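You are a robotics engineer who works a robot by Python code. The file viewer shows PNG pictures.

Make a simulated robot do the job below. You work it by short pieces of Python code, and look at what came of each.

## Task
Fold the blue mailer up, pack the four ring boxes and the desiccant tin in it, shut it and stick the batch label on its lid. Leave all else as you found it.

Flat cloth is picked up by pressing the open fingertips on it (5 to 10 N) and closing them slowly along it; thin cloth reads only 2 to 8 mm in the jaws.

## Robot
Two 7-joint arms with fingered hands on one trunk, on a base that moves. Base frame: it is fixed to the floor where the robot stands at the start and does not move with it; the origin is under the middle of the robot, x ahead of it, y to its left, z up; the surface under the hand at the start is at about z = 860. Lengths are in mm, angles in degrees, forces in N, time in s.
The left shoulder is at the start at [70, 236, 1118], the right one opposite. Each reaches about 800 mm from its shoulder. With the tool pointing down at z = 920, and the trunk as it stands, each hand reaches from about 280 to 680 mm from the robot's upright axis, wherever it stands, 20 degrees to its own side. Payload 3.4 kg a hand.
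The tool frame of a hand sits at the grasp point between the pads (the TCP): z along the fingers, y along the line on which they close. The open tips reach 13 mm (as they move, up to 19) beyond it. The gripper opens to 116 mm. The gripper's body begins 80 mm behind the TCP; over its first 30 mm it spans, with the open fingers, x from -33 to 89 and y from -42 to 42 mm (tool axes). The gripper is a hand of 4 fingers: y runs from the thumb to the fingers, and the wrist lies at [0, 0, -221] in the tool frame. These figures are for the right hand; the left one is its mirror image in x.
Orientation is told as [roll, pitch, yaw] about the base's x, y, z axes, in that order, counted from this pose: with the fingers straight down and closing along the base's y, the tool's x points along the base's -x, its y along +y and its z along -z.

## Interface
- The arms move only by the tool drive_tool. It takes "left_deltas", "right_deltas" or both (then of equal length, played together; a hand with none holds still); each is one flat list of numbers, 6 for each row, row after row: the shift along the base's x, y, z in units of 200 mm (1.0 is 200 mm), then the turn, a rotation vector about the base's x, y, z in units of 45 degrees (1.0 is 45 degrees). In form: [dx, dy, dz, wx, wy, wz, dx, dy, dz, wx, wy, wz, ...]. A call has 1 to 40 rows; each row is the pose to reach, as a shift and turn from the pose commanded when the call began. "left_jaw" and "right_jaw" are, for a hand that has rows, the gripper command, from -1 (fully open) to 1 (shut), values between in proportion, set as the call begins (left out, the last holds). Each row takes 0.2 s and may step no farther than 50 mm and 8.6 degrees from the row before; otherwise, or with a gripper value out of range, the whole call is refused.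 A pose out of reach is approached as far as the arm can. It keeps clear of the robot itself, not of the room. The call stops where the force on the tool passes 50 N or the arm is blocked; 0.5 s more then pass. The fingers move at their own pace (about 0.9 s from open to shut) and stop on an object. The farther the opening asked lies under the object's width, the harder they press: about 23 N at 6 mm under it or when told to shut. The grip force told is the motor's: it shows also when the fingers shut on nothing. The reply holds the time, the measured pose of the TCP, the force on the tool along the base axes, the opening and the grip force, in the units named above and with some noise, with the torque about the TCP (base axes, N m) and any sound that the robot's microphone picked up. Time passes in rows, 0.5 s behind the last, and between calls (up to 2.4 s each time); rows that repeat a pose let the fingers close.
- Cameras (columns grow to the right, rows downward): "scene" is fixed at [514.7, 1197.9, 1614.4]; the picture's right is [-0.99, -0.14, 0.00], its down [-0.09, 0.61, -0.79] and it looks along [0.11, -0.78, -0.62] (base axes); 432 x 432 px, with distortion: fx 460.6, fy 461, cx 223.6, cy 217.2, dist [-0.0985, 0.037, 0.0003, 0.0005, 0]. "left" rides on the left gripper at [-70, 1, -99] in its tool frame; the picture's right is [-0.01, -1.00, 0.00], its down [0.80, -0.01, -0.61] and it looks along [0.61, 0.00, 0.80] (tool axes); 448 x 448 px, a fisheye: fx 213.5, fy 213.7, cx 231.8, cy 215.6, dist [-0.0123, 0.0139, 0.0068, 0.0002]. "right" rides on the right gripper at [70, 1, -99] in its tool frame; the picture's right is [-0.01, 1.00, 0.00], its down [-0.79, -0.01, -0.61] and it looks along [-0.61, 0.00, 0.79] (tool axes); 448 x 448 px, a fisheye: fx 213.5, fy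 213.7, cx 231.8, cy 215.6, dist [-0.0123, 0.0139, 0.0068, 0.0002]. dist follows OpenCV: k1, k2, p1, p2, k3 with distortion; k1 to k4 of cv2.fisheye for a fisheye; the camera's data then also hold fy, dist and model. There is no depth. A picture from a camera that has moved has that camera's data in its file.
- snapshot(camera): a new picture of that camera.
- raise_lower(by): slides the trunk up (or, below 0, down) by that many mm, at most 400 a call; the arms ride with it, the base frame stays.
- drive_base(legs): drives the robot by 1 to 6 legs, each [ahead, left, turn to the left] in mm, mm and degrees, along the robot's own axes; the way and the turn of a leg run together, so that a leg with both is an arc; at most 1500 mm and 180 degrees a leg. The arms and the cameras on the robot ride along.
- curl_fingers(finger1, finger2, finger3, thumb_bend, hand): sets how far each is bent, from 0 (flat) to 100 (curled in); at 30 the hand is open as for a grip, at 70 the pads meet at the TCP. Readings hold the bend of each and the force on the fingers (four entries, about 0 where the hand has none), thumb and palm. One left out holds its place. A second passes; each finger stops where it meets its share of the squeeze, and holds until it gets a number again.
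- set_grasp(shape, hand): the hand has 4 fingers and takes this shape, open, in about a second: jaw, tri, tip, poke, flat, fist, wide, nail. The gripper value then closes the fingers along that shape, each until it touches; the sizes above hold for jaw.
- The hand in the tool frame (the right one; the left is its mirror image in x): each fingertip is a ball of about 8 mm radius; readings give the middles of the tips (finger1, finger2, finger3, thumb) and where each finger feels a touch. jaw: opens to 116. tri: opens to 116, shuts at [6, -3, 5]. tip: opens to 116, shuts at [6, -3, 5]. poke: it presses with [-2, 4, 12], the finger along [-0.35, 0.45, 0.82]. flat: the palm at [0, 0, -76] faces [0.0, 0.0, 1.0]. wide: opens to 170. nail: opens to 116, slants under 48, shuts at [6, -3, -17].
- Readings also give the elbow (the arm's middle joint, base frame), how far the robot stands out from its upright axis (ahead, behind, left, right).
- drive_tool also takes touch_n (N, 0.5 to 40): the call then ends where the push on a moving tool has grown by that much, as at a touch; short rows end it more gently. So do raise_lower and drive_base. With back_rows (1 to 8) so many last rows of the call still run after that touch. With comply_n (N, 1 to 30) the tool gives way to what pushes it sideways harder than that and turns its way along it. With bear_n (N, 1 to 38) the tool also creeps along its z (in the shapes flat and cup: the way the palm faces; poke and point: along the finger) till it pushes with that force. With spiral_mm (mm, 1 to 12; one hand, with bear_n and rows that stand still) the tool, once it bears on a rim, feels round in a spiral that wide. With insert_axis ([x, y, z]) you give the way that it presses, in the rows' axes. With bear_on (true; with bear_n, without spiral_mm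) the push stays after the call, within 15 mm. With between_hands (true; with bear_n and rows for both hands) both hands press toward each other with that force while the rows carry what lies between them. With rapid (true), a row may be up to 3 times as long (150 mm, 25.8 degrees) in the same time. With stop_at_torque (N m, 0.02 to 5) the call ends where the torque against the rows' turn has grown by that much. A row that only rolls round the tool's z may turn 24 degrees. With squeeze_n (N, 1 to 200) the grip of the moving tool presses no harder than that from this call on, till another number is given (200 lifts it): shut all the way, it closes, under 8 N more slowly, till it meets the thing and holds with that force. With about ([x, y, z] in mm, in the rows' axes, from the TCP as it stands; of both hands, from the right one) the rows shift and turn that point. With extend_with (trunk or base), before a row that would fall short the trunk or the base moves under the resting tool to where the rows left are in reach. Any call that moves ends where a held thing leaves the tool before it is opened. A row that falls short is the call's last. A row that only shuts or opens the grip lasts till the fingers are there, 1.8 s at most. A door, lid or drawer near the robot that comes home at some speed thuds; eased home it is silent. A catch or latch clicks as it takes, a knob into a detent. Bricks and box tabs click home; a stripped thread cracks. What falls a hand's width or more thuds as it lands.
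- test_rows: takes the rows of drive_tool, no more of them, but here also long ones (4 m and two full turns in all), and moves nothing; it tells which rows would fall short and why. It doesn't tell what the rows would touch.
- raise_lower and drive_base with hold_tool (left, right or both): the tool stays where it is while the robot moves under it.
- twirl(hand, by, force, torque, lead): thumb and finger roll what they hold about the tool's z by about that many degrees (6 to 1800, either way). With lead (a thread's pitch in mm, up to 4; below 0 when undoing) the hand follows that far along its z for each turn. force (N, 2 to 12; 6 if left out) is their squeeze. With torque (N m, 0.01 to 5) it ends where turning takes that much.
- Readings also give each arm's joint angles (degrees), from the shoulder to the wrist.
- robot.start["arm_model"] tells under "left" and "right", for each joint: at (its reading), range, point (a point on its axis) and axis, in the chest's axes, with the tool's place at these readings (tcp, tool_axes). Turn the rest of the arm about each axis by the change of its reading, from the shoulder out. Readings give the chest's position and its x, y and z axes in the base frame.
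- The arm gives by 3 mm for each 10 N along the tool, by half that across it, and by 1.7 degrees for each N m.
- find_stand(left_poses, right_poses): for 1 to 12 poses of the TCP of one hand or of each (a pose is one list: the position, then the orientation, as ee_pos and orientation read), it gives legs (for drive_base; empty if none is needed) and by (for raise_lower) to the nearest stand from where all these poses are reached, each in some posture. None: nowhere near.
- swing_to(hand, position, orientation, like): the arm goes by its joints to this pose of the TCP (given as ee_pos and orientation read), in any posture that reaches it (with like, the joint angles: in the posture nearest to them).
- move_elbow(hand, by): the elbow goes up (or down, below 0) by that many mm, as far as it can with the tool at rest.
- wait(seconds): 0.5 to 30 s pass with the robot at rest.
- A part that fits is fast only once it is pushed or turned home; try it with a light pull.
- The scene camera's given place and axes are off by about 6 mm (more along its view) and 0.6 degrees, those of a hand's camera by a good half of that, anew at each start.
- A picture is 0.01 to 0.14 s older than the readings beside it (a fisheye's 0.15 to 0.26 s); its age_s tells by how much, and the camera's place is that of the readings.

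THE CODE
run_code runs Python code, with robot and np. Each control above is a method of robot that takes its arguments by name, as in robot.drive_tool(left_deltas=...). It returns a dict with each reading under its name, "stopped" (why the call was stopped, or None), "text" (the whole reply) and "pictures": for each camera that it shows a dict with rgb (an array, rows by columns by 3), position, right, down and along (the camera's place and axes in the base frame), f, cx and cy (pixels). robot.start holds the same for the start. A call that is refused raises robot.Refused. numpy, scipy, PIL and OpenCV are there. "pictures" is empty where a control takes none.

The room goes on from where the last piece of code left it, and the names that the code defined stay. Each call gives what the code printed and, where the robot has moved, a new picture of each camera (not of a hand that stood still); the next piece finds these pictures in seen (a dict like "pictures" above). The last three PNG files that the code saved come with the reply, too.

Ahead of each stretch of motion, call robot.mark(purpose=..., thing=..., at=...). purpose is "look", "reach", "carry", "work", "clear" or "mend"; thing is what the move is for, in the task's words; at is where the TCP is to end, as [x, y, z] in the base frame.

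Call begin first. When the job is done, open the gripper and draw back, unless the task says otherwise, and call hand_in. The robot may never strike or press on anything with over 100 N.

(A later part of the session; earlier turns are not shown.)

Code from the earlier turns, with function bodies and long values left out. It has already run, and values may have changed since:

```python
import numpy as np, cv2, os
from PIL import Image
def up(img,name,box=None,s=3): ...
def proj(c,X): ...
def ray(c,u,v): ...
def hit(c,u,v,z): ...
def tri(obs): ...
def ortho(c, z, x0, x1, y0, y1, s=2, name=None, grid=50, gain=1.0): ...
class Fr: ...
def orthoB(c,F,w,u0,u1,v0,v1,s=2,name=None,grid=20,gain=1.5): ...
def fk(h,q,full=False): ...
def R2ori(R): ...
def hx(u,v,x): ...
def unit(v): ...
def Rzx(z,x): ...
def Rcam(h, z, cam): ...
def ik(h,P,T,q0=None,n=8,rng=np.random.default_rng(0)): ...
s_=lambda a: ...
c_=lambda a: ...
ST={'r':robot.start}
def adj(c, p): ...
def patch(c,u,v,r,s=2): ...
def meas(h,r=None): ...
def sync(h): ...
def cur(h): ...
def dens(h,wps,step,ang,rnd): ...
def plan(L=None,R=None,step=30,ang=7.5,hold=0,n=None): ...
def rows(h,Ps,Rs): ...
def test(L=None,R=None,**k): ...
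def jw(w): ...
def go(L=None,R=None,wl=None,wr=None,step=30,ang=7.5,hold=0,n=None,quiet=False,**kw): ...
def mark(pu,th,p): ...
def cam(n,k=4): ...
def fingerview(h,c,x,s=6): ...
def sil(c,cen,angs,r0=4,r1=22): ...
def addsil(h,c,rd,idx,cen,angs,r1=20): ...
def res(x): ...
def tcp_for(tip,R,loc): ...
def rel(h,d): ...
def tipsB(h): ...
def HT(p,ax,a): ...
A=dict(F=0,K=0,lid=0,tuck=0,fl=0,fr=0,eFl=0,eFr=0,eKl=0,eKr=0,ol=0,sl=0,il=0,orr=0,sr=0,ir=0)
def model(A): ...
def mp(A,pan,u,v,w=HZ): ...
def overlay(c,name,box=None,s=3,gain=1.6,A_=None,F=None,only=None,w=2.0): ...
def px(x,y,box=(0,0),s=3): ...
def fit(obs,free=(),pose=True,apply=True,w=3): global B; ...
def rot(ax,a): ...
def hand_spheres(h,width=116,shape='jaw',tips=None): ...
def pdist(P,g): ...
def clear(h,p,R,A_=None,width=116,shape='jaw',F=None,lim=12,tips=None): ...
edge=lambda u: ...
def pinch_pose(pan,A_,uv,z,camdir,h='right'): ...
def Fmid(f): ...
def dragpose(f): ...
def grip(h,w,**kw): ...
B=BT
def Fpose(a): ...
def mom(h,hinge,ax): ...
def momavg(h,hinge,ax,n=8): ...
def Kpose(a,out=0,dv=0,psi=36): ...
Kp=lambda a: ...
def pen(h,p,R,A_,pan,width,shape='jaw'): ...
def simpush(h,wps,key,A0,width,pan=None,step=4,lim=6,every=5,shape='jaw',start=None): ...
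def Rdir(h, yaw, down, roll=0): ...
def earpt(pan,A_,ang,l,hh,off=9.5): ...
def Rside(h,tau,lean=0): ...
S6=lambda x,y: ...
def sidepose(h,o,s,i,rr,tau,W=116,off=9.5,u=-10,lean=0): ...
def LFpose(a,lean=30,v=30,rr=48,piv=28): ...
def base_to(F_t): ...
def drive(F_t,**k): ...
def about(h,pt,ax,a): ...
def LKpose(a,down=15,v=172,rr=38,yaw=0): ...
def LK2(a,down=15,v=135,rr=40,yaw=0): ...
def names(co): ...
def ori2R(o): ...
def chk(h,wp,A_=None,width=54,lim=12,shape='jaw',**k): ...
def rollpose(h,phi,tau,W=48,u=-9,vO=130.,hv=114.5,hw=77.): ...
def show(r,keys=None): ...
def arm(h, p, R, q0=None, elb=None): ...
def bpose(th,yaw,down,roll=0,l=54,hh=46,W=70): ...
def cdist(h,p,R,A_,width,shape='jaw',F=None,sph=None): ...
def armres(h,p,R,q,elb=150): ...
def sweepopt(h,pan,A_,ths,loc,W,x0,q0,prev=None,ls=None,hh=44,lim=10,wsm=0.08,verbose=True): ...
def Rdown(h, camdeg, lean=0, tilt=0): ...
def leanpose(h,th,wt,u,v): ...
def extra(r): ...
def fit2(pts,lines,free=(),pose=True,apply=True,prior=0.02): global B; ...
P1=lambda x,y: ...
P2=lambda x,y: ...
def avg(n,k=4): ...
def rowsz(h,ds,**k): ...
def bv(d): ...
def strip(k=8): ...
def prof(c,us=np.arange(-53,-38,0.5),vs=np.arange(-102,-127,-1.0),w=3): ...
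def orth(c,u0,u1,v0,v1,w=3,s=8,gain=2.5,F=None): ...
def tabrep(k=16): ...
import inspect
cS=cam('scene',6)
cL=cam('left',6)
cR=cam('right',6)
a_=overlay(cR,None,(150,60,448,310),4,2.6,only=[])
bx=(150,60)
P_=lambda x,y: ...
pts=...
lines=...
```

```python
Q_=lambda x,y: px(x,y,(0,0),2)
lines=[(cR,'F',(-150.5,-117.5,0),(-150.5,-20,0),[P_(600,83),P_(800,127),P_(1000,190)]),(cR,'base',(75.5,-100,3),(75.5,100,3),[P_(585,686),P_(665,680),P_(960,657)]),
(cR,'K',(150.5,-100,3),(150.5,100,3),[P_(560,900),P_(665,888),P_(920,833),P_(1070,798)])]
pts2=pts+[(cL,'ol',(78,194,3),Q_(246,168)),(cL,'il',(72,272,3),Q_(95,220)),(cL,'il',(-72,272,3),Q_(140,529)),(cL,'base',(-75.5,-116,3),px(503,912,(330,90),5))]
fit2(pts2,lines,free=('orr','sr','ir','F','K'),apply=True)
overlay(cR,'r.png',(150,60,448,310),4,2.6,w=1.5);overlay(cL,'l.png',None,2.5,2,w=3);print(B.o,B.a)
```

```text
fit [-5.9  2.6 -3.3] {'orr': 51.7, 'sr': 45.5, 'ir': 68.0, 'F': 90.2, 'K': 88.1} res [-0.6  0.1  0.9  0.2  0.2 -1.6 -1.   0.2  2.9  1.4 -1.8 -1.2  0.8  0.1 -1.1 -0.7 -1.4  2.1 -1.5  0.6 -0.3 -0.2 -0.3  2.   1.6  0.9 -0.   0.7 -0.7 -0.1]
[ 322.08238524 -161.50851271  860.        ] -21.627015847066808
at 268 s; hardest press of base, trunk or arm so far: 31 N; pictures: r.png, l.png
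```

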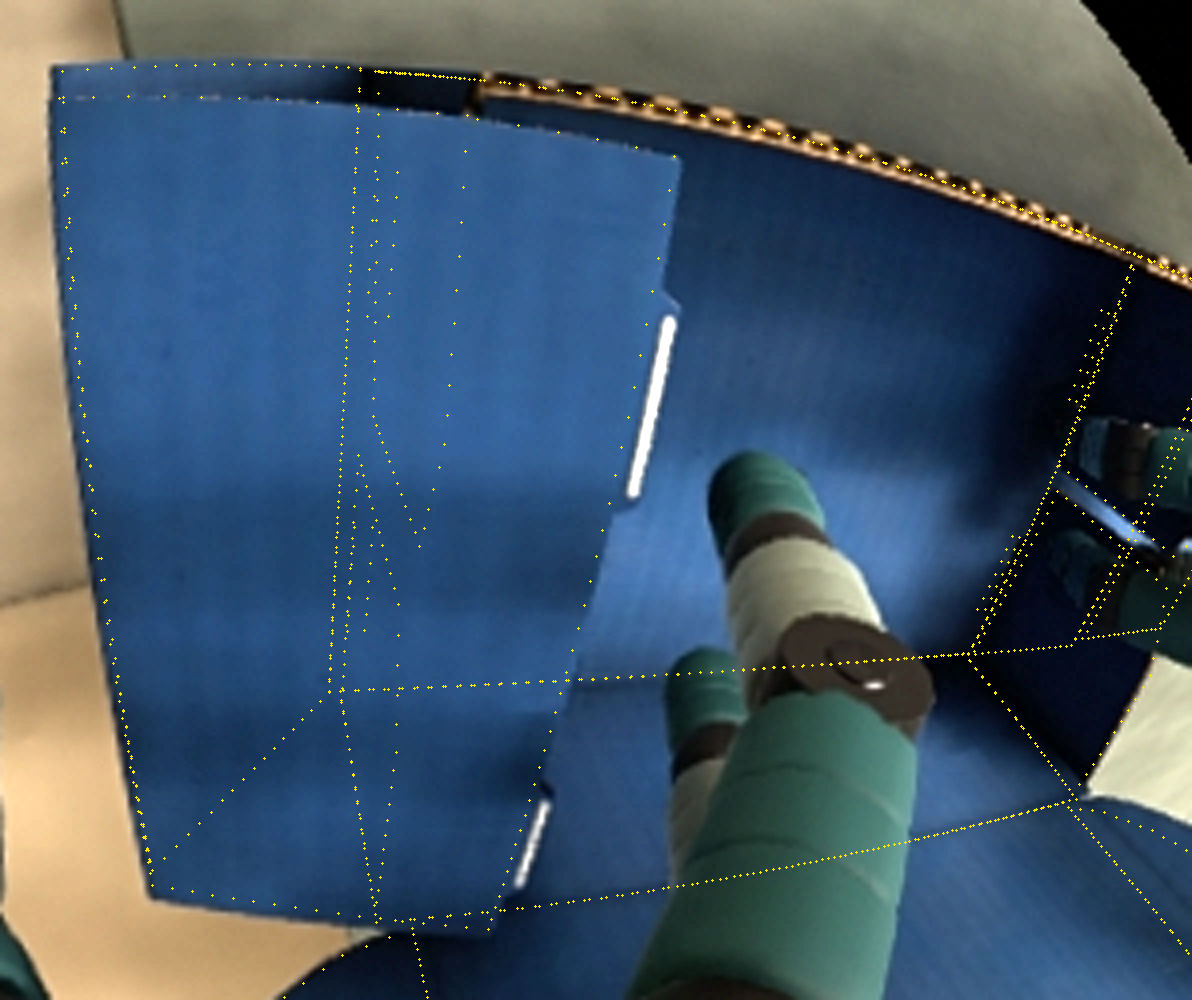

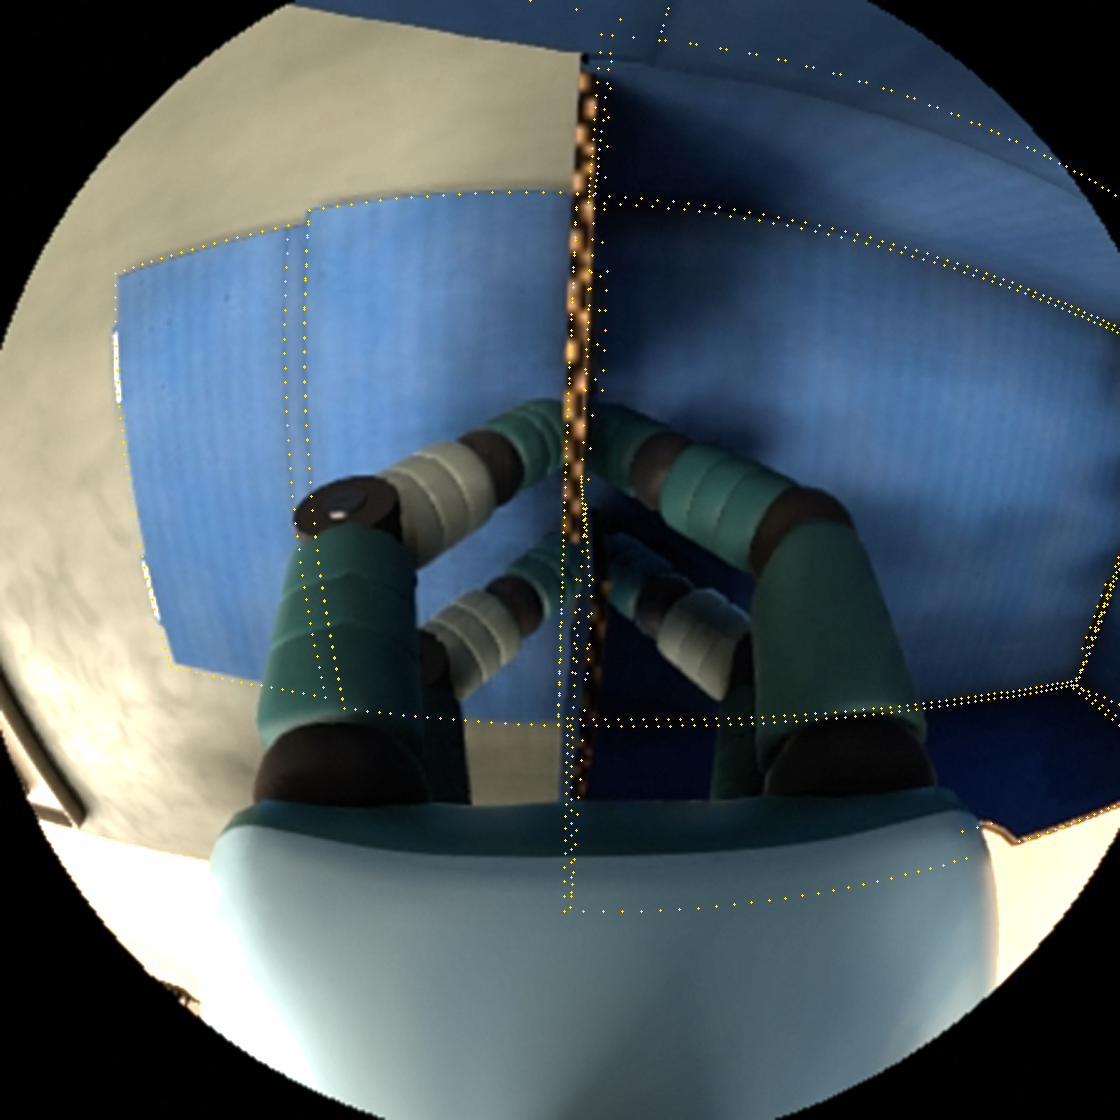

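```python
def npose(h,tau,vO,wO,W,u=-12,zt=None):
    # pose from the place of the outer tips' middles
    zt=(-17.3 if W<=48 else 5) if zt is None else zt
    sg=-1 if h=='right' else 1
    t=np.array([-vO,wO])+np.array([c_(tau),s_(tau)])*(8+W/2)-zt*np.array([s_(tau),-c_(tau)])
    return np.array([u,-sg*t[0],t[1]]),Rside(h,tau)
print(cur('right')[0],tipsB('right'))
w1=npose('right',18,168,38,116)
w2=npose('right',16,133,48,48)
print(w1[0],w2[0])
chk('right',[w1],width=116,shape='nail')
a2=dict(A,orr=88); print(clear('right',*w2,a2,48,'nail'))
test(R=[w1,w2,npose('right',0,130,40,48),npose('right',-7,127,19,3)])
```

```text
[   1.34235599 -130.77573589   72.48      ] [[ -21.8  -67.    75.1]
 [  16.   -64.5   76.7]
 [  24.  -193.9   61.4]
 [ -13.8 -197.1   61.7]]
[ -12.         -106.7753549    63.15040421] [-12.         -97.47109947  40.19056805]
0 [  -5. -119.   68.] [-0.    0.21 -0.98] [('orr', 'tip2', 6.7), ('sr', 'mid2', 6.5), ('ir', 'mid2', 8.2)]
1 [ -12. -107.   63.] [-0.    0.31 -0.95] [('orr', 'mid2', -5.1), ('sr', 'mid2', -5.0), ('ir', 'mid2', -2.3)]
rows 2
[('eFr', 'tip3', 8.0), ('eKr', 'tip2', 6.0), ('orr', 'tip2', 1.4), ('ir', 'tip0', -5.3)]
TEST 6 every row is in reach
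right fingertips at the last pose, as now bent (base frame): [[273.0, -201.0, 848.0], [309.0, -215.0, 849.0], [260.0, -337.0, 864.0], [225.0, -323.0, 864.0]]
at 268 s; hardest press of base, trunk or arm so far: 31 N; pictures: scene
```

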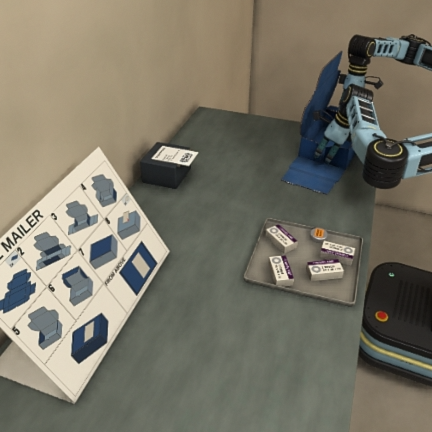

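```python
mark('work','right side wall of the blue mailer',npose('right',0,130,40,48)[0])
w1=npose('right',21,146,40,116)
r=go(R=[npose('right',16,178,42,116),w1],step=14,squeeze_n=12)
w2=npose('right',19,132,50,48)
r=go(R=[w2],wr=47,n=3,hold=1)
print(tipsB('right'));extra(r)
cR=cam('right',3); overlay(cR,'r.png',None,2,2.2,only=[])
```

```text
t 270.2 stopped: None
L box [ -1.3 114.8  23.9] z [ 0.32  0.01 -0.95] x [-0.95 -0.04 -0.32] F [-2.2 -0.   8.6] T [ 0.04 -0.07 -0.03] w 0.0 g 11.7 ff [14.3, 9.6, 9.1, 0.0, 14.7, 0.0] q [83, 50, -81, 122, -109, 89, -22] elb [-217.  378.  208.]
R box [-13.1 -86.3  68.4] z [ 0.    0.36 -0.93] x [-1.  0.  0.] F [-0.3 -1.   0.2] T [-0.06  0.02  0.02] w 115.4 g 0.1 ff [0.0, 0.0, 0.3, 0.0, 1.1, 0.0] q [83, 41, -74, 112, 95, -83, -15] elb [-122. -442.  208.]
  >> left_touch: [[-18.3, 3.7, 4.5], [18.8, 1.1, 3.3], [18.6, -1.9, 3.7], [-18.7, 1.8, 3.7]]
  >> right_touch: [-, -, -, [18.7, -50.9, -22.2]]
t 271.7 stopped: None
L box [ -1.4 115.   23.9] z [ 0.32  0.01 -0.95] x [-0.95 -0.04 -0.32] F [-2.9 -0.2  7.3] T [ 0.04 -0.08 -0.06] w 0.0 g 11.5 ff [14.4, 9.5, 9.3, 0.0, 14.8, 0.1] q [83, 50, -81, 122, -109, 89, -22] elb [-217.  378.  208.]
R box [-11.4 -95.1  44.1] z [-0.    0.33 -0.94] x [-1.  0.  0.] F [-0.2 -0.6  0.6] T [-0.    0.01 -0.01] w 93.3 g 4.8 ff [0.0, 0.1, 0.8, 0.1, 0.1, 0.0] q [81, 42, -75, 112, 92, -82, -16] elb [-124. -446.  200.]
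  >> left_touch: [[-18.2, 3.3, 4.8], [19.3, 0.8, 4.1], [17.7, -2.0, 4.1], [-19.0, 0.9, 3.7]]
  >> right_touch: [-, -, [-19.2, -41.3, -42.3], -]
[[ -29.8  -63.9   54.7]
 [   8.   -65.    56.2]
 [   7.  -143.8   19.7]
 [ -30.2 -147.2   19.4]]
[] ['stopped', 'text', 'clock', "right joints allow a turn about the tool's z of", 'hardest press of base, trunk or arm so far', 'pictures']
at 272 s; hardest press of base, trunk or arm so far: 31 N; pictures: scene, right, r.png
```

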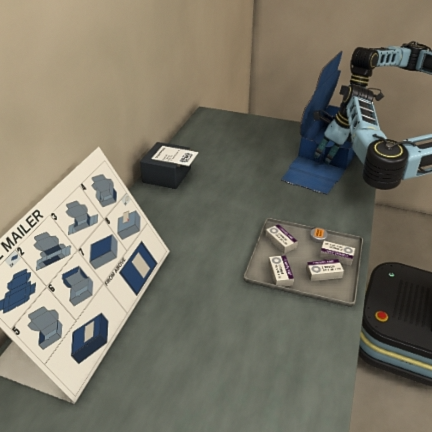

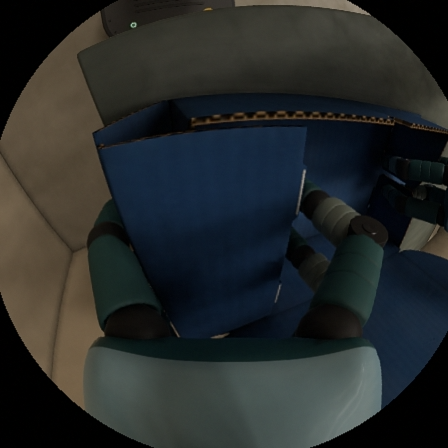

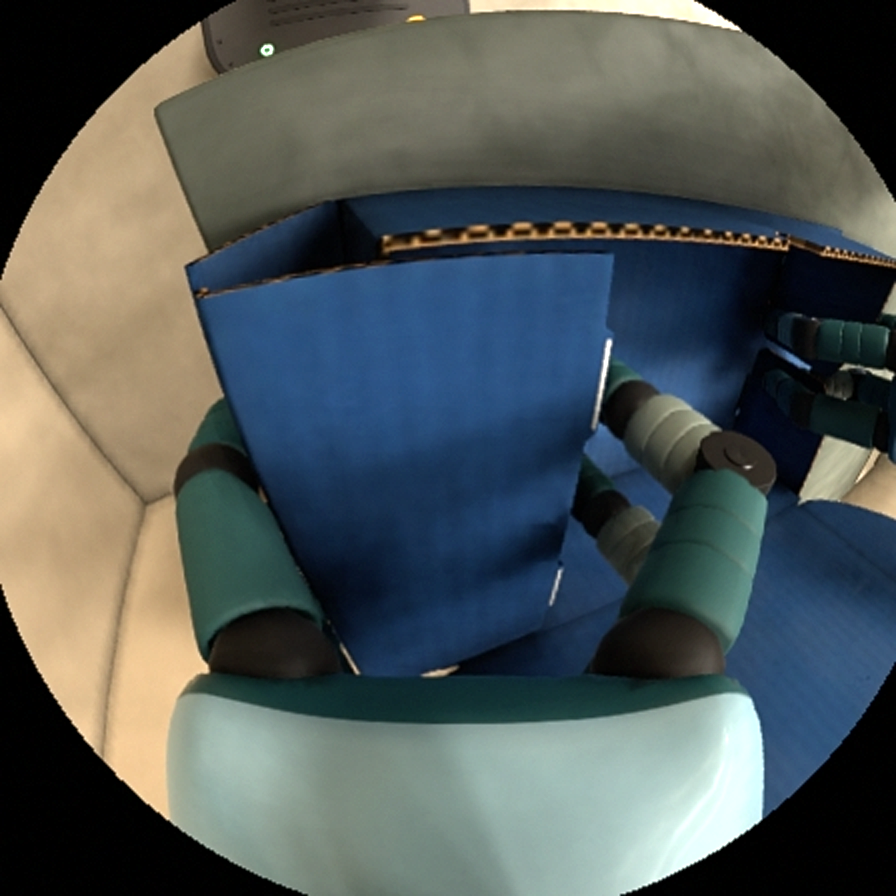

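```python
print(ST['r']['right_fingertips'])
w1=npose('right',17,131.5,58,116)
print(w1[0])
mark('mend','right side wall of the blue mailer',w1[0])
r=go(R=[(rel('right',[0,6,8]),None),w1],wr=116,step=13)
print(tipsB('right'))
cR=cam('right',3); overlay(cR,'r.png',None,2,2.2,only=[])
```

```text
[[18.4, 32.9, 0.2], [-19.4, 32.4, -1.6], [-18.5, -54.0, 7.1], [18.7, -57.3, 6.3]]
[-12.         -69.84574463  82.07805629]
t 273.2 stopped: None
L box [ -1.6 114.6  24.1] z [ 0.31  0.01 -0.95] x [-0.95 -0.04 -0.31] F [-1.3  0.6  9.1] T [-0.05  0.01  0.04] w 0.0 g 11.9 ff [14.9, 10.3, 12.7, 0.0, 14.8, 0.0] q [83, 50, -81, 122, -109, 89, -22] elb [-217.  378.  208.]
R box [-11.  -70.3  82.8] z [ 0.    0.3  -0.96] x [-1.  0. -0.] F [-0.  -1.  -0.8] T [0.06 0.01 0.08] w 115.9 g 0.0 ff [0.1, 0.0, 0.1, 0.0, 1.6, 0.0] q [86, 35, -74, 108, 95, -88, -12] elb [-107. -413.  216.]
  >> left_touch: [[-18.7, 5.1, 3.5], [19.3, 1.3, 3.2], [19.2, -3.0, 6.5], [-18.9, 1.8, 4.0]]
  >> right_touch: [-, -, -, [18.5, -50.3, -25.3]]
[[ -29.5   -5.5   98.8]
 [   8.1   -5.7   96.7]
 [   7.9 -133.8   58.5]
 [ -30.9 -132.8   58.2]]
at 273 s; hardest press of base, trunk or arm so far: 31 N; pictures: scene, right, r.png
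```

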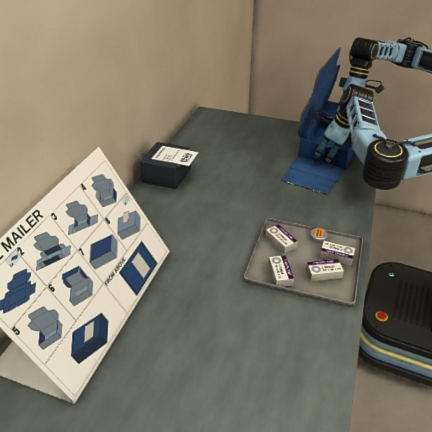

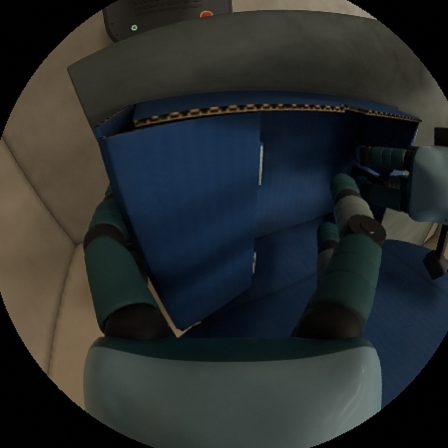

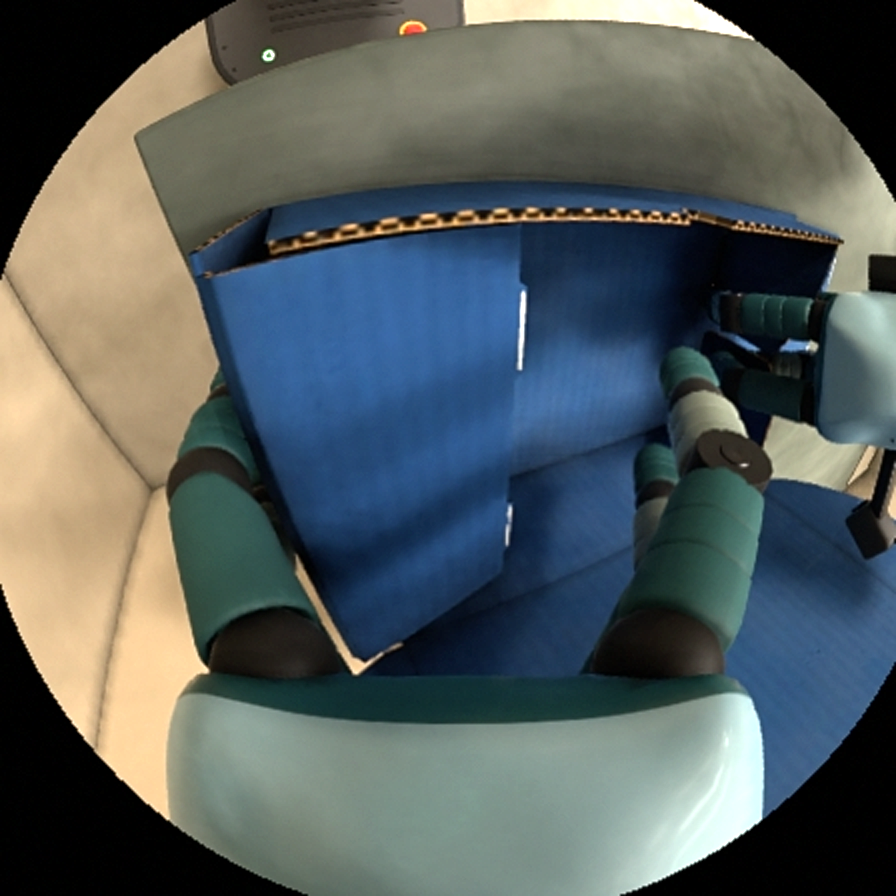

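```python
wp=[(np.array([-12,-69,76.]),Rside('right',14)),(np.array([-12,-72,58.]),Rside('right',7)),(np.array([-12,-78,42.]),Rside('right',2)),(np.array([-12,-88,32.]),Rside('right',0))]
mark('work','right inner wall of the blue mailer',[-12,-114,10])
r=go(R=wp,wr=0,step=9,ang=4,squeeze_n=5)
print(tipsB('right'),r['right_fingertips'])
cR=cam('right',3); overlay(cR,'r.png',None,2,2.2,only=[])
```

```text
t 275.3 stopped: None
L box [ -1.6 115.   23.6] z [ 0.32  0.01 -0.95] x [-0.95 -0.04 -0.32] F [0.  0.4 9.4] T [ 0.06 -0.09 -0.02] w 0.0 g 11.8 ff [15.1, 10.0, 9.5, 0.0, 15.1, 0.0] q [82, 50, -82, 122, -110, 88, -21] elb [-217.  378.  212.]
R box [-11.6 -87.6  30.8] z [-0. -0. -1.] x [-1. -0.  0.] F [ 0.3 -0.1  0.3] T [ 0.02  0.02 -0.02] w 98.3 g 0.0 ff [0.1, 0.1, 0.1, 0.0, 0.4, 0.0] q [87, 27, -83, 103, 88, -96, -10] elb [ -94. -379.  223.]
  >> left_touch: [[-19.2, 5.4, 3.7], [18.6, 0.9, 4.0], [17.1, -1.9, 4.7], [-19.0, 1.6, 4.0]]
  >> right_touch: [-, -, -, [18.7, -38.8, -44.8]]
[[ -30.5  -51.    37.4]
 [   7.4  -46.4   29.5]
 [   7.6 -153.    27. ]
 [ -29.8 -153.5   26. ]] [[18.9, 36.6, -6.6], [-19.0, 41.2, 1.3], [-19.2, -65.4, 3.8], [18.2, -65.9, 4.8]]
at 276 s; hardest press of base, trunk or arm so far: 31 N; pictures: scene, right, r.png
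```

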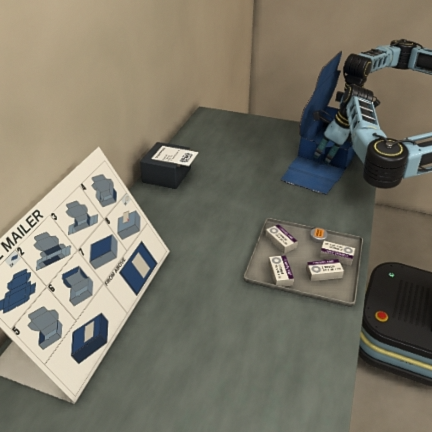

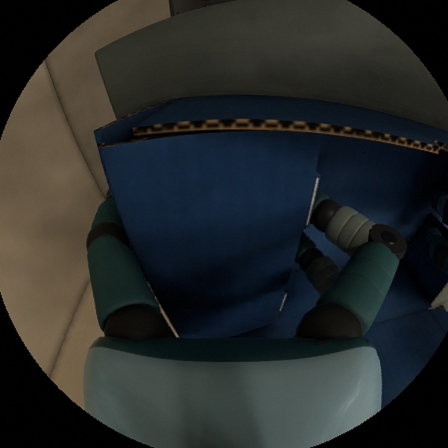

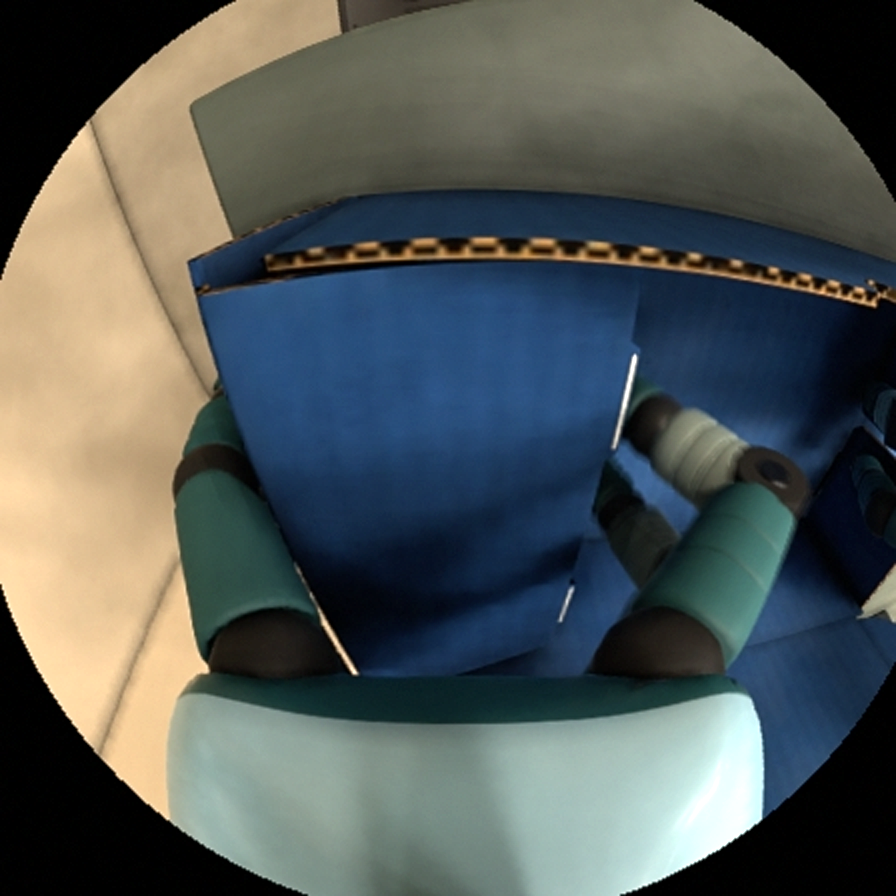

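```python
r=robot.snapshot(camera='right')
mark('mend','right inner wall of the blue mailer',[-12,-71,74])
r=go(R=[(np.array([-12,-84,33.]),Rside('right',1)),(np.array([-12,-76,48.]),Rside('right',5)),(np.array([-12,-70,72.]),Rside('right',12))],wr=116,step=9,ang=4,squeeze_n=12)
print(tipsB('right'),r['right_fingertips'])
cR=cam('right',2); overlay(cR,'r.png',None,2,2.2,only=[])
```

```text
t 277.5 stopped: None
L box [ -1.6 114.9  24.1] z [ 0.31  0.01 -0.95] x [-0.95 -0.04 -0.31] F [-1.4  0.4  8.7] T [-0.02 -0.05 -0.02] w 0.0 g 12.1 ff [14.8, 10.3, 11.7, 0.1, 14.7, 0.1] q [82, 50, -81, 122, -110, 88, -22] elb [-222.  374.  207.]
R box [-10.9 -70.1  72.7] z [-0.    0.21 -0.98] x [-1.   -0.01 -0.  ] F [ 0.2 -1.2 -0.8] T [ 0.06 -0.01  0.03] w 114.9 g 0.1 ff [0.0, 0.0, 0.3, 0.1, 0.7, 0.0] q [88, 32, -77, 106, 94, -90, -12] elb [-102. -405.  228.]
  >> left_touch: [[-18.4, 4.9, 4.8], [18.7, 0.8, 2.6], [19.1, -3.4, 6.0], [-18.7, 2.3, 4.9]]
  >> right_touch: [-, -, [-18.6, -50.2, -28.1], [18.0, -48.8, -27.7]]
[[ -30.3   -5.1   80.6]
 [   7.6   -3.5   82.1]
 [   8.6 -133.1   55.3]
 [ -28.7 -134.    54.9]] [[19.0, 65.3, 5.9], [-18.9, 66.9, 4.7], [-19.2, -65.4, 3.8], [18.1, -66.2, 4.0]]
at 278 s; hardest press of base, trunk or arm so far: 31 N; pictures: scene, right, r.png
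```

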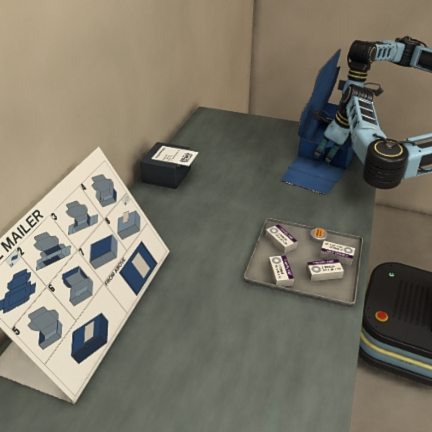

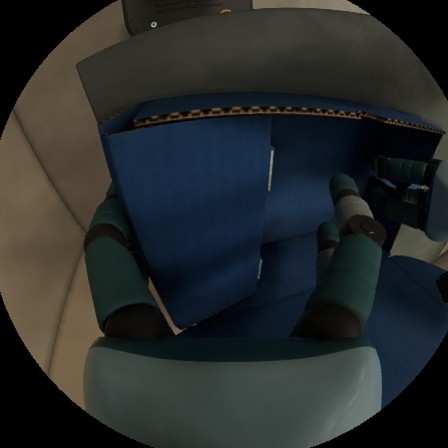

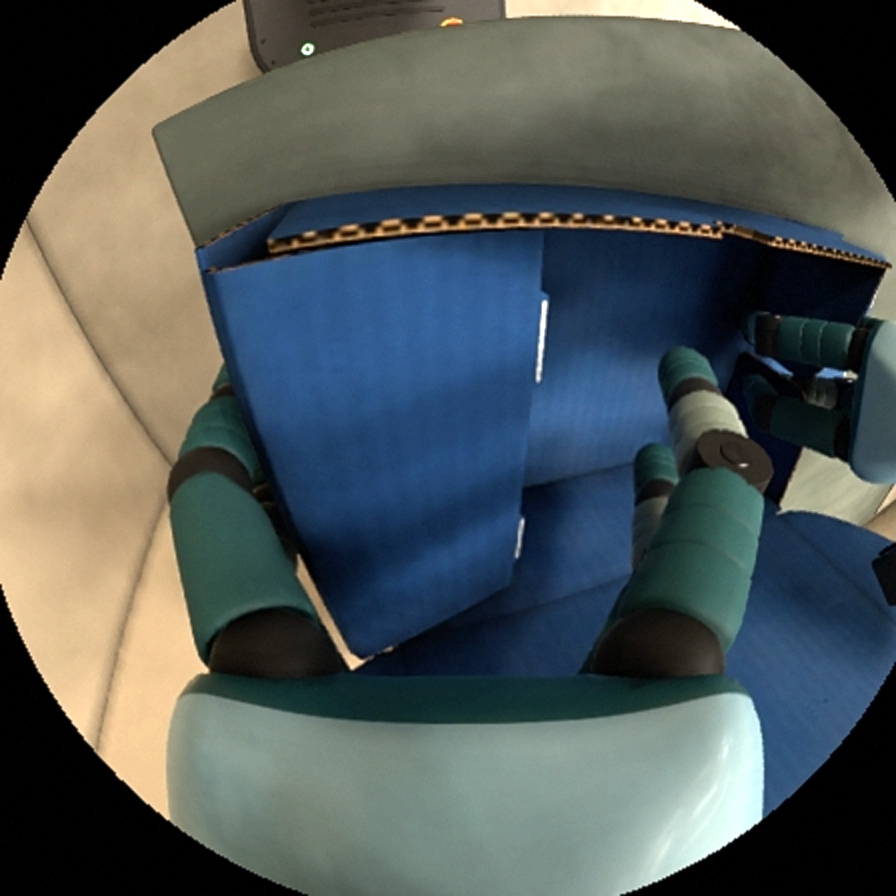

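```python
mark('work','right inner wall of the blue mailer',[-12,-114,10])
r=grip('right',0,squeeze_n=9); print(tipsB('right'),r['right_fingertips'])
ft=np.array(r['right_fingertips'])
if ft[:2,1].max()<22 and ft[2:,1].max()<-50:
    wp=[(np.array([-12,-72,58.]),Rside('right',7)),(np.array([-12,-78,42.]),Rside('right',2)),(np.array([-12,-88,32.]),Rside('right',0))]
    r=go(R=wp,step=8,ang=4)
    print(tipsB('right'),r['right_fingertips'])
cR=cam('right',2); overlay(cR,'r.png',None,2,2.2,only=[])
```

```text
[[ -29.4  -15.4   78.8]
 [   7.   -14.    79.3]
 [   8.6 -133.1   55.3]
 [ -28.7 -134.    54.9]] [[18.2, 54.8, 5.5], [-18.3, 56.1, 5.3], [-19.2, -65.4, 3.8], [18.1, -66.2, 4.0]]
at 278 s; hardest press of base, trunk or arm so far: 31 N; pictures: scene, right, r.png
```

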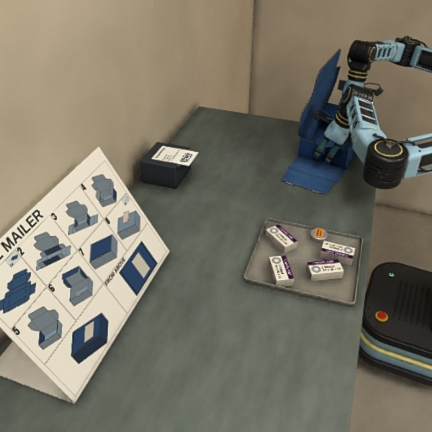

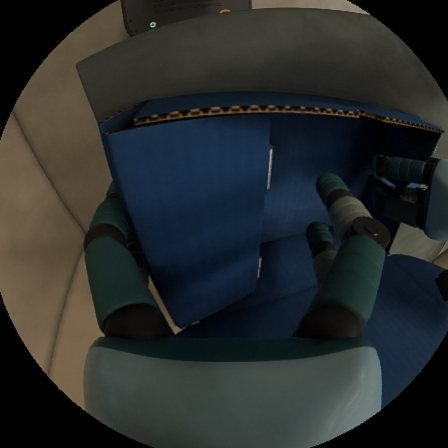

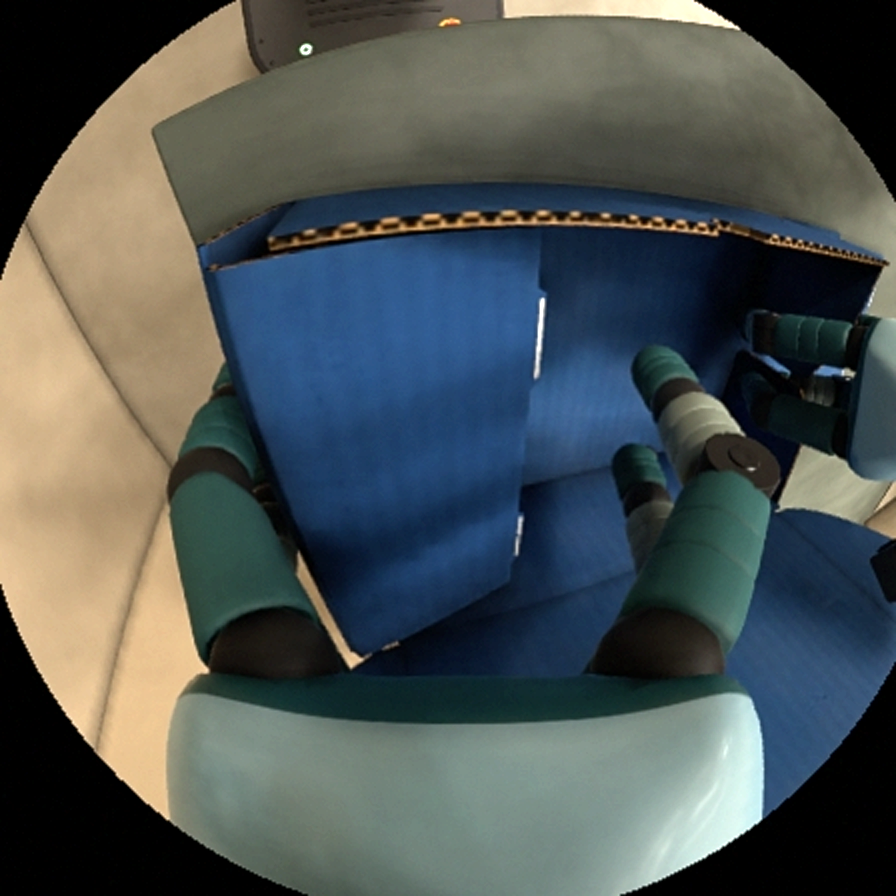

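```python
r=robot.wait(seconds=1.0); show(r); print(tipsB('right'),r['right_fingertips'])
```

```text
t 279.4 stopped: None
L box [ -1.6 114.8  24. ] z [ 0.31  0.01 -0.95] x [-0.95 -0.04 -0.31] F [-0.4  0.6  9. ] T [-0.   -0.02  0.  ] w 0.0 g 12.1 ff [14.8, 10.4, 11.8, 0.0, 14.7, 0.0] q [82, 50, -81, 122, -110, 88, -22] elb [-222.  374.  207.]
R box [-10.9 -70.1  72.7] z [-0.    0.21 -0.98] x [-1.   -0.01 -0.  ] F [-1.   0.1 -1.1] T [ 0.05 -0.01 -0.01] w 99.8 g 0.0 ff [0.1, 0.0, 0.4, 0.0, 0.7, 0.0] q [88, 32, -77, 106, 94, -90, -12] elb [-102. -405.  228.]
  >> left_touch: [[-19.2, 4.7, 4.0], [19.2, 1.0, 2.7], [18.7, -2.6, 6.3], [-19.5, 2.4, 3.9]]
  >> right_touch: [-, -, [-19.3, -48.8, -28.2], [19.7, -49.2, -28.6]]
[[ -30.7  -28.4   78.5]
 [   7.5  -28.8   79.5]
 [   8.6 -133.1   55.3]
 [ -28.7 -134.    54.9]] [[19.5, 42.0, 3.1], [-18.7, 41.7, 2.0], [-19.2, -65.4, 3.8], [18.1, -66.2, 4.0]]
at 279 s; hardest press of base, trunk or arm so far: 31 N; pictures: scene, right
```

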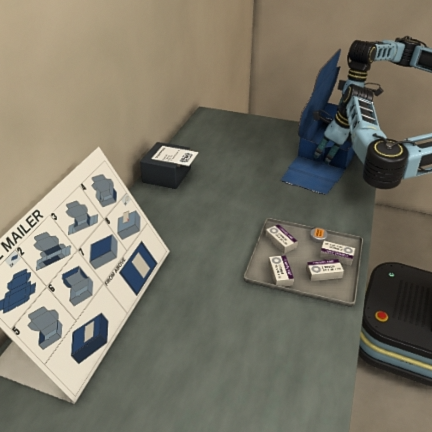

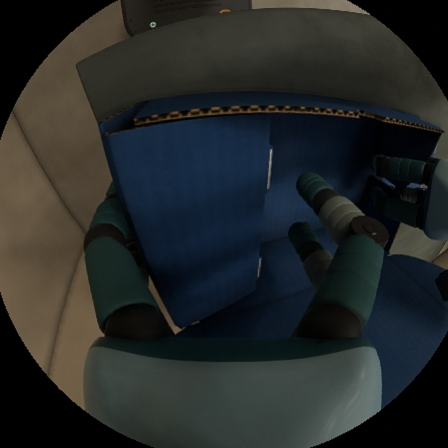

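```python
r=robot.wait(seconds=2.0); ST['r']=r; print(tipsB('right'),r['right_fingertips'])
ft=np.array(r['right_fingertips'])
if ft[:2,1].max()<26 and ft[2:,1].max()<-50:
    wp=[(np.array([-12,-72,58.]),Rside('right',7)),(np.array([-12,-78,42.]),Rside('right',2)),(np.array([-12,-86,33.]),Rside('right',0))]
    r=go(R=wp,step=7,ang=4)
    print(tipsB('right'),r['right_fingertips'])
cR=cam('right',2); overlay(cR,'r.png',None,2,2.2,only=[])
```

```text
[[ -30.   -60.9   92.9]
 [   7.4  -59.4   91.9]
 [   8.6 -132.9   55.3]
 [ -28.6 -133.8   54.9]] [[19.0, 13.1, -17.8], [-18.4, 14.1, -16.6], [-19.2, -65.4, 3.8], [18.1, -66.2, 4.0]]
  off right 3.4 0.4
t 283.5 stopped: None
L box [ -2.  115.5  24.7] z [ 0.32  0.02 -0.95] x [-0.95 -0.04 -0.32] F [-0.8 -0.2  8.2] T [ 0.05 -0.12 -0.02] w 0.0 g 12.0 ff [14.4, 10.2, 10.0, 0.0, 14.6, 0.0] q [82, 50, -81, 122, -110, 88, -22] elb [-221.  377.  211.]
R box [-13.6 -82.6  39.4] z [ 0. -0. -1.] x [-1. -0. -0.] F [ 0.1  6.4 15.3] T [-0.2   0.03 -0.03] w 61.7 g 4.9 ff [9.8, 6.7, 2.4, 0.0, 0.9, 0.0] q [89, 26, -83, 102, 90, -96, -10] elb [ -91. -378.  225.]
  >> left_touch: [[-17.9, 4.7, 4.3], [18.7, 1.0, 2.9], [17.9, -1.8, 3.9], [-18.6, 2.3, 4.1]]
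  >> right_touch: [[17.9, -6.8, -14.9], [-19.1, -6.1, -14.2], [-19.0, -45.6, -33.7], [19.3, -45.8, -33.6]]
[[ -32.8  -84.4   62.2]
 [   4.5  -83.6   62.9]
 [   5.6 -134.8   33.4]
 [ -31.  -136.3   32.7]] [[19.2, -1.7, -22.8], [-18.1, -1.1, -23.5], [-19.0, -52.2, 6.1], [17.6, -53.6, 6.8]]
at 284 s; hardest press of base, trunk or arm so far: 31 N; pictures: scene, right, r.png
```

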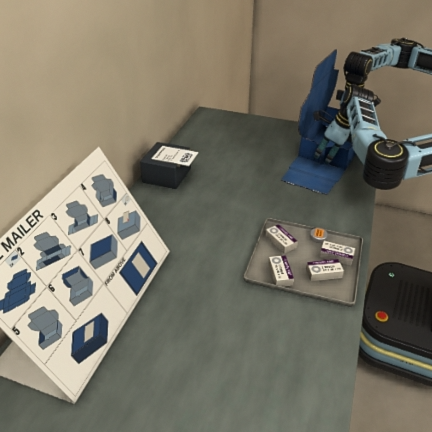

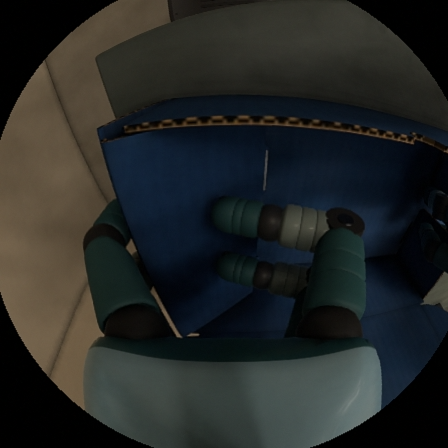

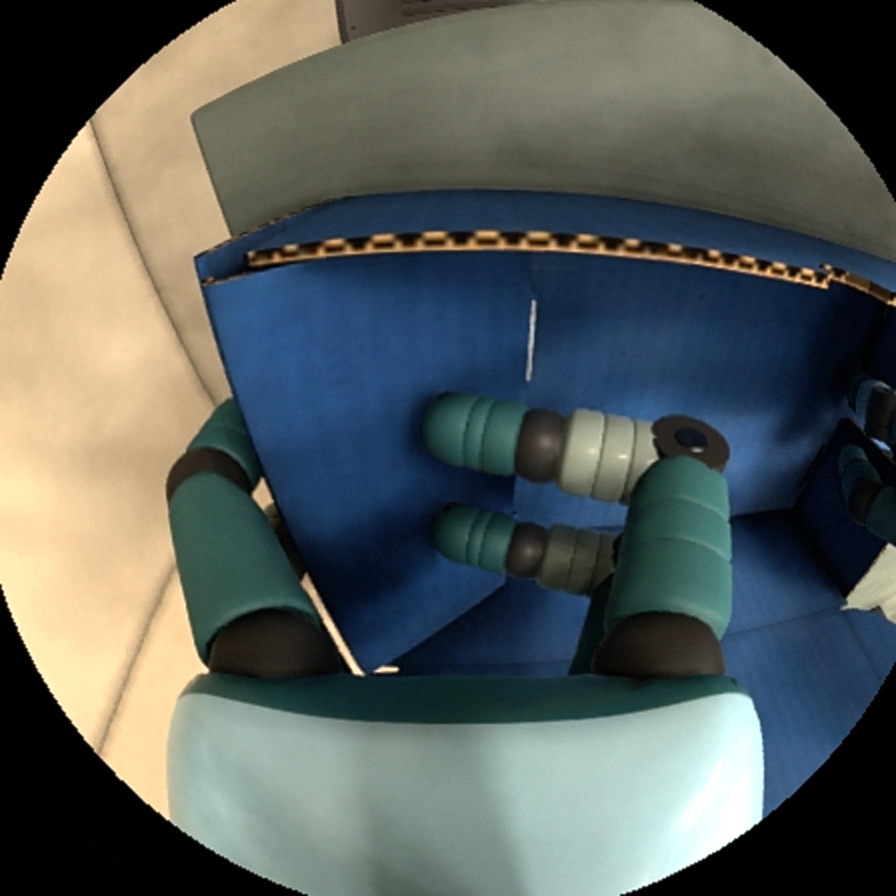

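```python
r=robot.wait(seconds=1.0); show(r); print(tipsB('right'),r['right_fingertips'])
cR=cam('right',3); overlay(cR,'r.png',(80,80,320,340),4,3,only=[])
```

```text
t 284.5 stopped: None
L box [ -2.  115.5  24.7] z [ 0.32  0.01 -0.95] x [-0.95 -0.04 -0.32] F [-0.3  0.3  6.7] T [ 0.05 -0.12 -0.06] w 0.0 g 11.8 ff [14.4, 10.3, 10.0, 0.0, 14.5, 0.0] q [82, 50, -81, 122, -110, 88, -22] elb [-221.  377.  211.]
R box [-13.7 -82.7  39.5] z [ 0. -0. -1.] x [-1. -0. -0.] F [-0.9  6.2 15.6] T [-0.18  0.05 -0.1 ] w 61.7 g 5.0 ff [10.3, 6.7, 2.8, 0.1, 0.8, 0.0] q [89, 26, -83, 102, 90, -96, -10] elb [ -91. -378.  225.]
  >> left_touch: [[-18.3, 4.4, 3.8], [19.1, 0.6, 2.6], [17.6, -1.7, 4.6], [-19.4, 3.3, 3.6]]
  >> right_touch: [[17.6, -6.3, -14.8], [-19.2, -6.1, -14.5], [-19.0, -46.6, -33.2], [19.0, -45.6, -33.4]]
[[ -32.9  -84.4   62.3]
 [   4.4  -83.6   63. ]
 [   5.5 -134.8   33.5]
 [ -31.1 -136.3   32.8]] [[19.2, -1.7, -22.8], [-18.1, -1.1, -23.5], [-19.0, -52.2, 6.1], [17.6, -53.6, 6.8]]
at 285 s; hardest press of base, trunk or arm so far: 31 N; pictures: scene, r.png
```

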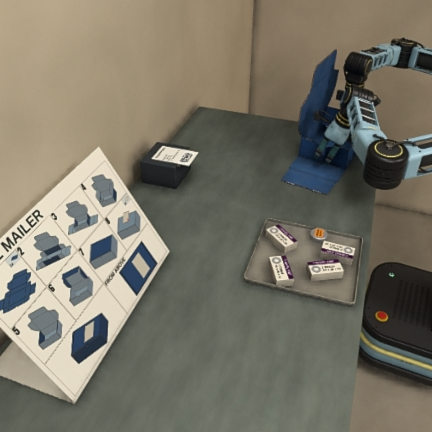

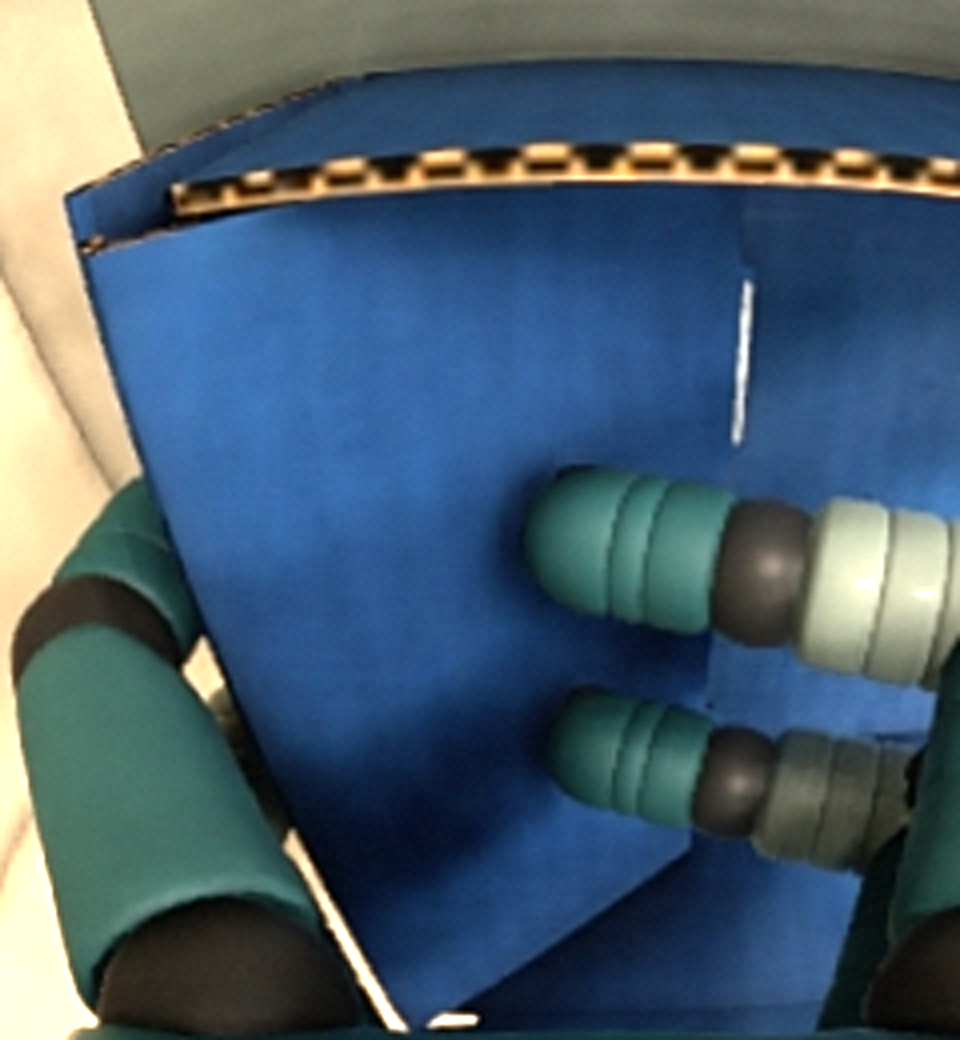

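```python
print(cur('right')[0])
r=go(R=[(np.array([-12.5,-78,35.]),Rside('right',0))],wr=0,step=3,squeeze_n=14,hold=1)
print(tipsB('right'),r['right_fingertips'])
cR=cam('right',3); overlay(cR,'r.png',(80,80,320,340),4,3,only=[])
```

```text
[-13.59828928 -83.57552709  34.80833961]
  off right 3.2 0.5
t 285.3 stopped: None
L box [ -2.  114.2  23.5] z [ 0.32  0.02 -0.95] x [-0.95 -0.04 -0.32] F [0.5 0.2 6.8] T [ 0.01 -0.09  0.  ] w 0.0 g 12.0 ff [14.6, 10.6, 10.0, 0.0, 14.3, 0.0] q [82, 50, -81, 122, -110, 88, -22] elb [-221.  377.  211.]
R box [-11.8 -81.6  39.6] z [ 0.01 -0.   -1.  ] x [-1.    0.01 -0.01] F [-2.9 -3.9 13.8] T [ 0.02 -0.08 -0.09] w 61.8 g 5.3 ff [6.7, 4.7, 5.1, 0.0, 2.9, 0.1] q [89, 26, -83, 101, 90, -96, -9] elb [ -90. -376.  228.]
  >> left_touch: [[-18.1, 5.0, 3.9], [18.7, 0.7, 2.7], [17.8, -2.6, 4.0], [-18.4, 1.3, 3.7]]
  >> right_touch: [[17.0, -6.5, -15.4], [-20.2, -6.9, -14.9], [-17.8, -47.2, -32.4], [19.1, -47.5, -33.7]]
[[ -31.1  -84.3   62.1]
 [   7.1  -83.2   62.6]
 [   6.5 -135.3   33.9]
 [ -30.2 -134.7   34.5]] [[19.1, -2.9, -22.6], [-19.1, -1.5, -22.9], [-18.8, -53.5, 5.9], [17.9, -53.3, 5.1]]
at 285 s; hardest press of base, trunk or arm so far: 31 N; pictures: scene, r.png
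```

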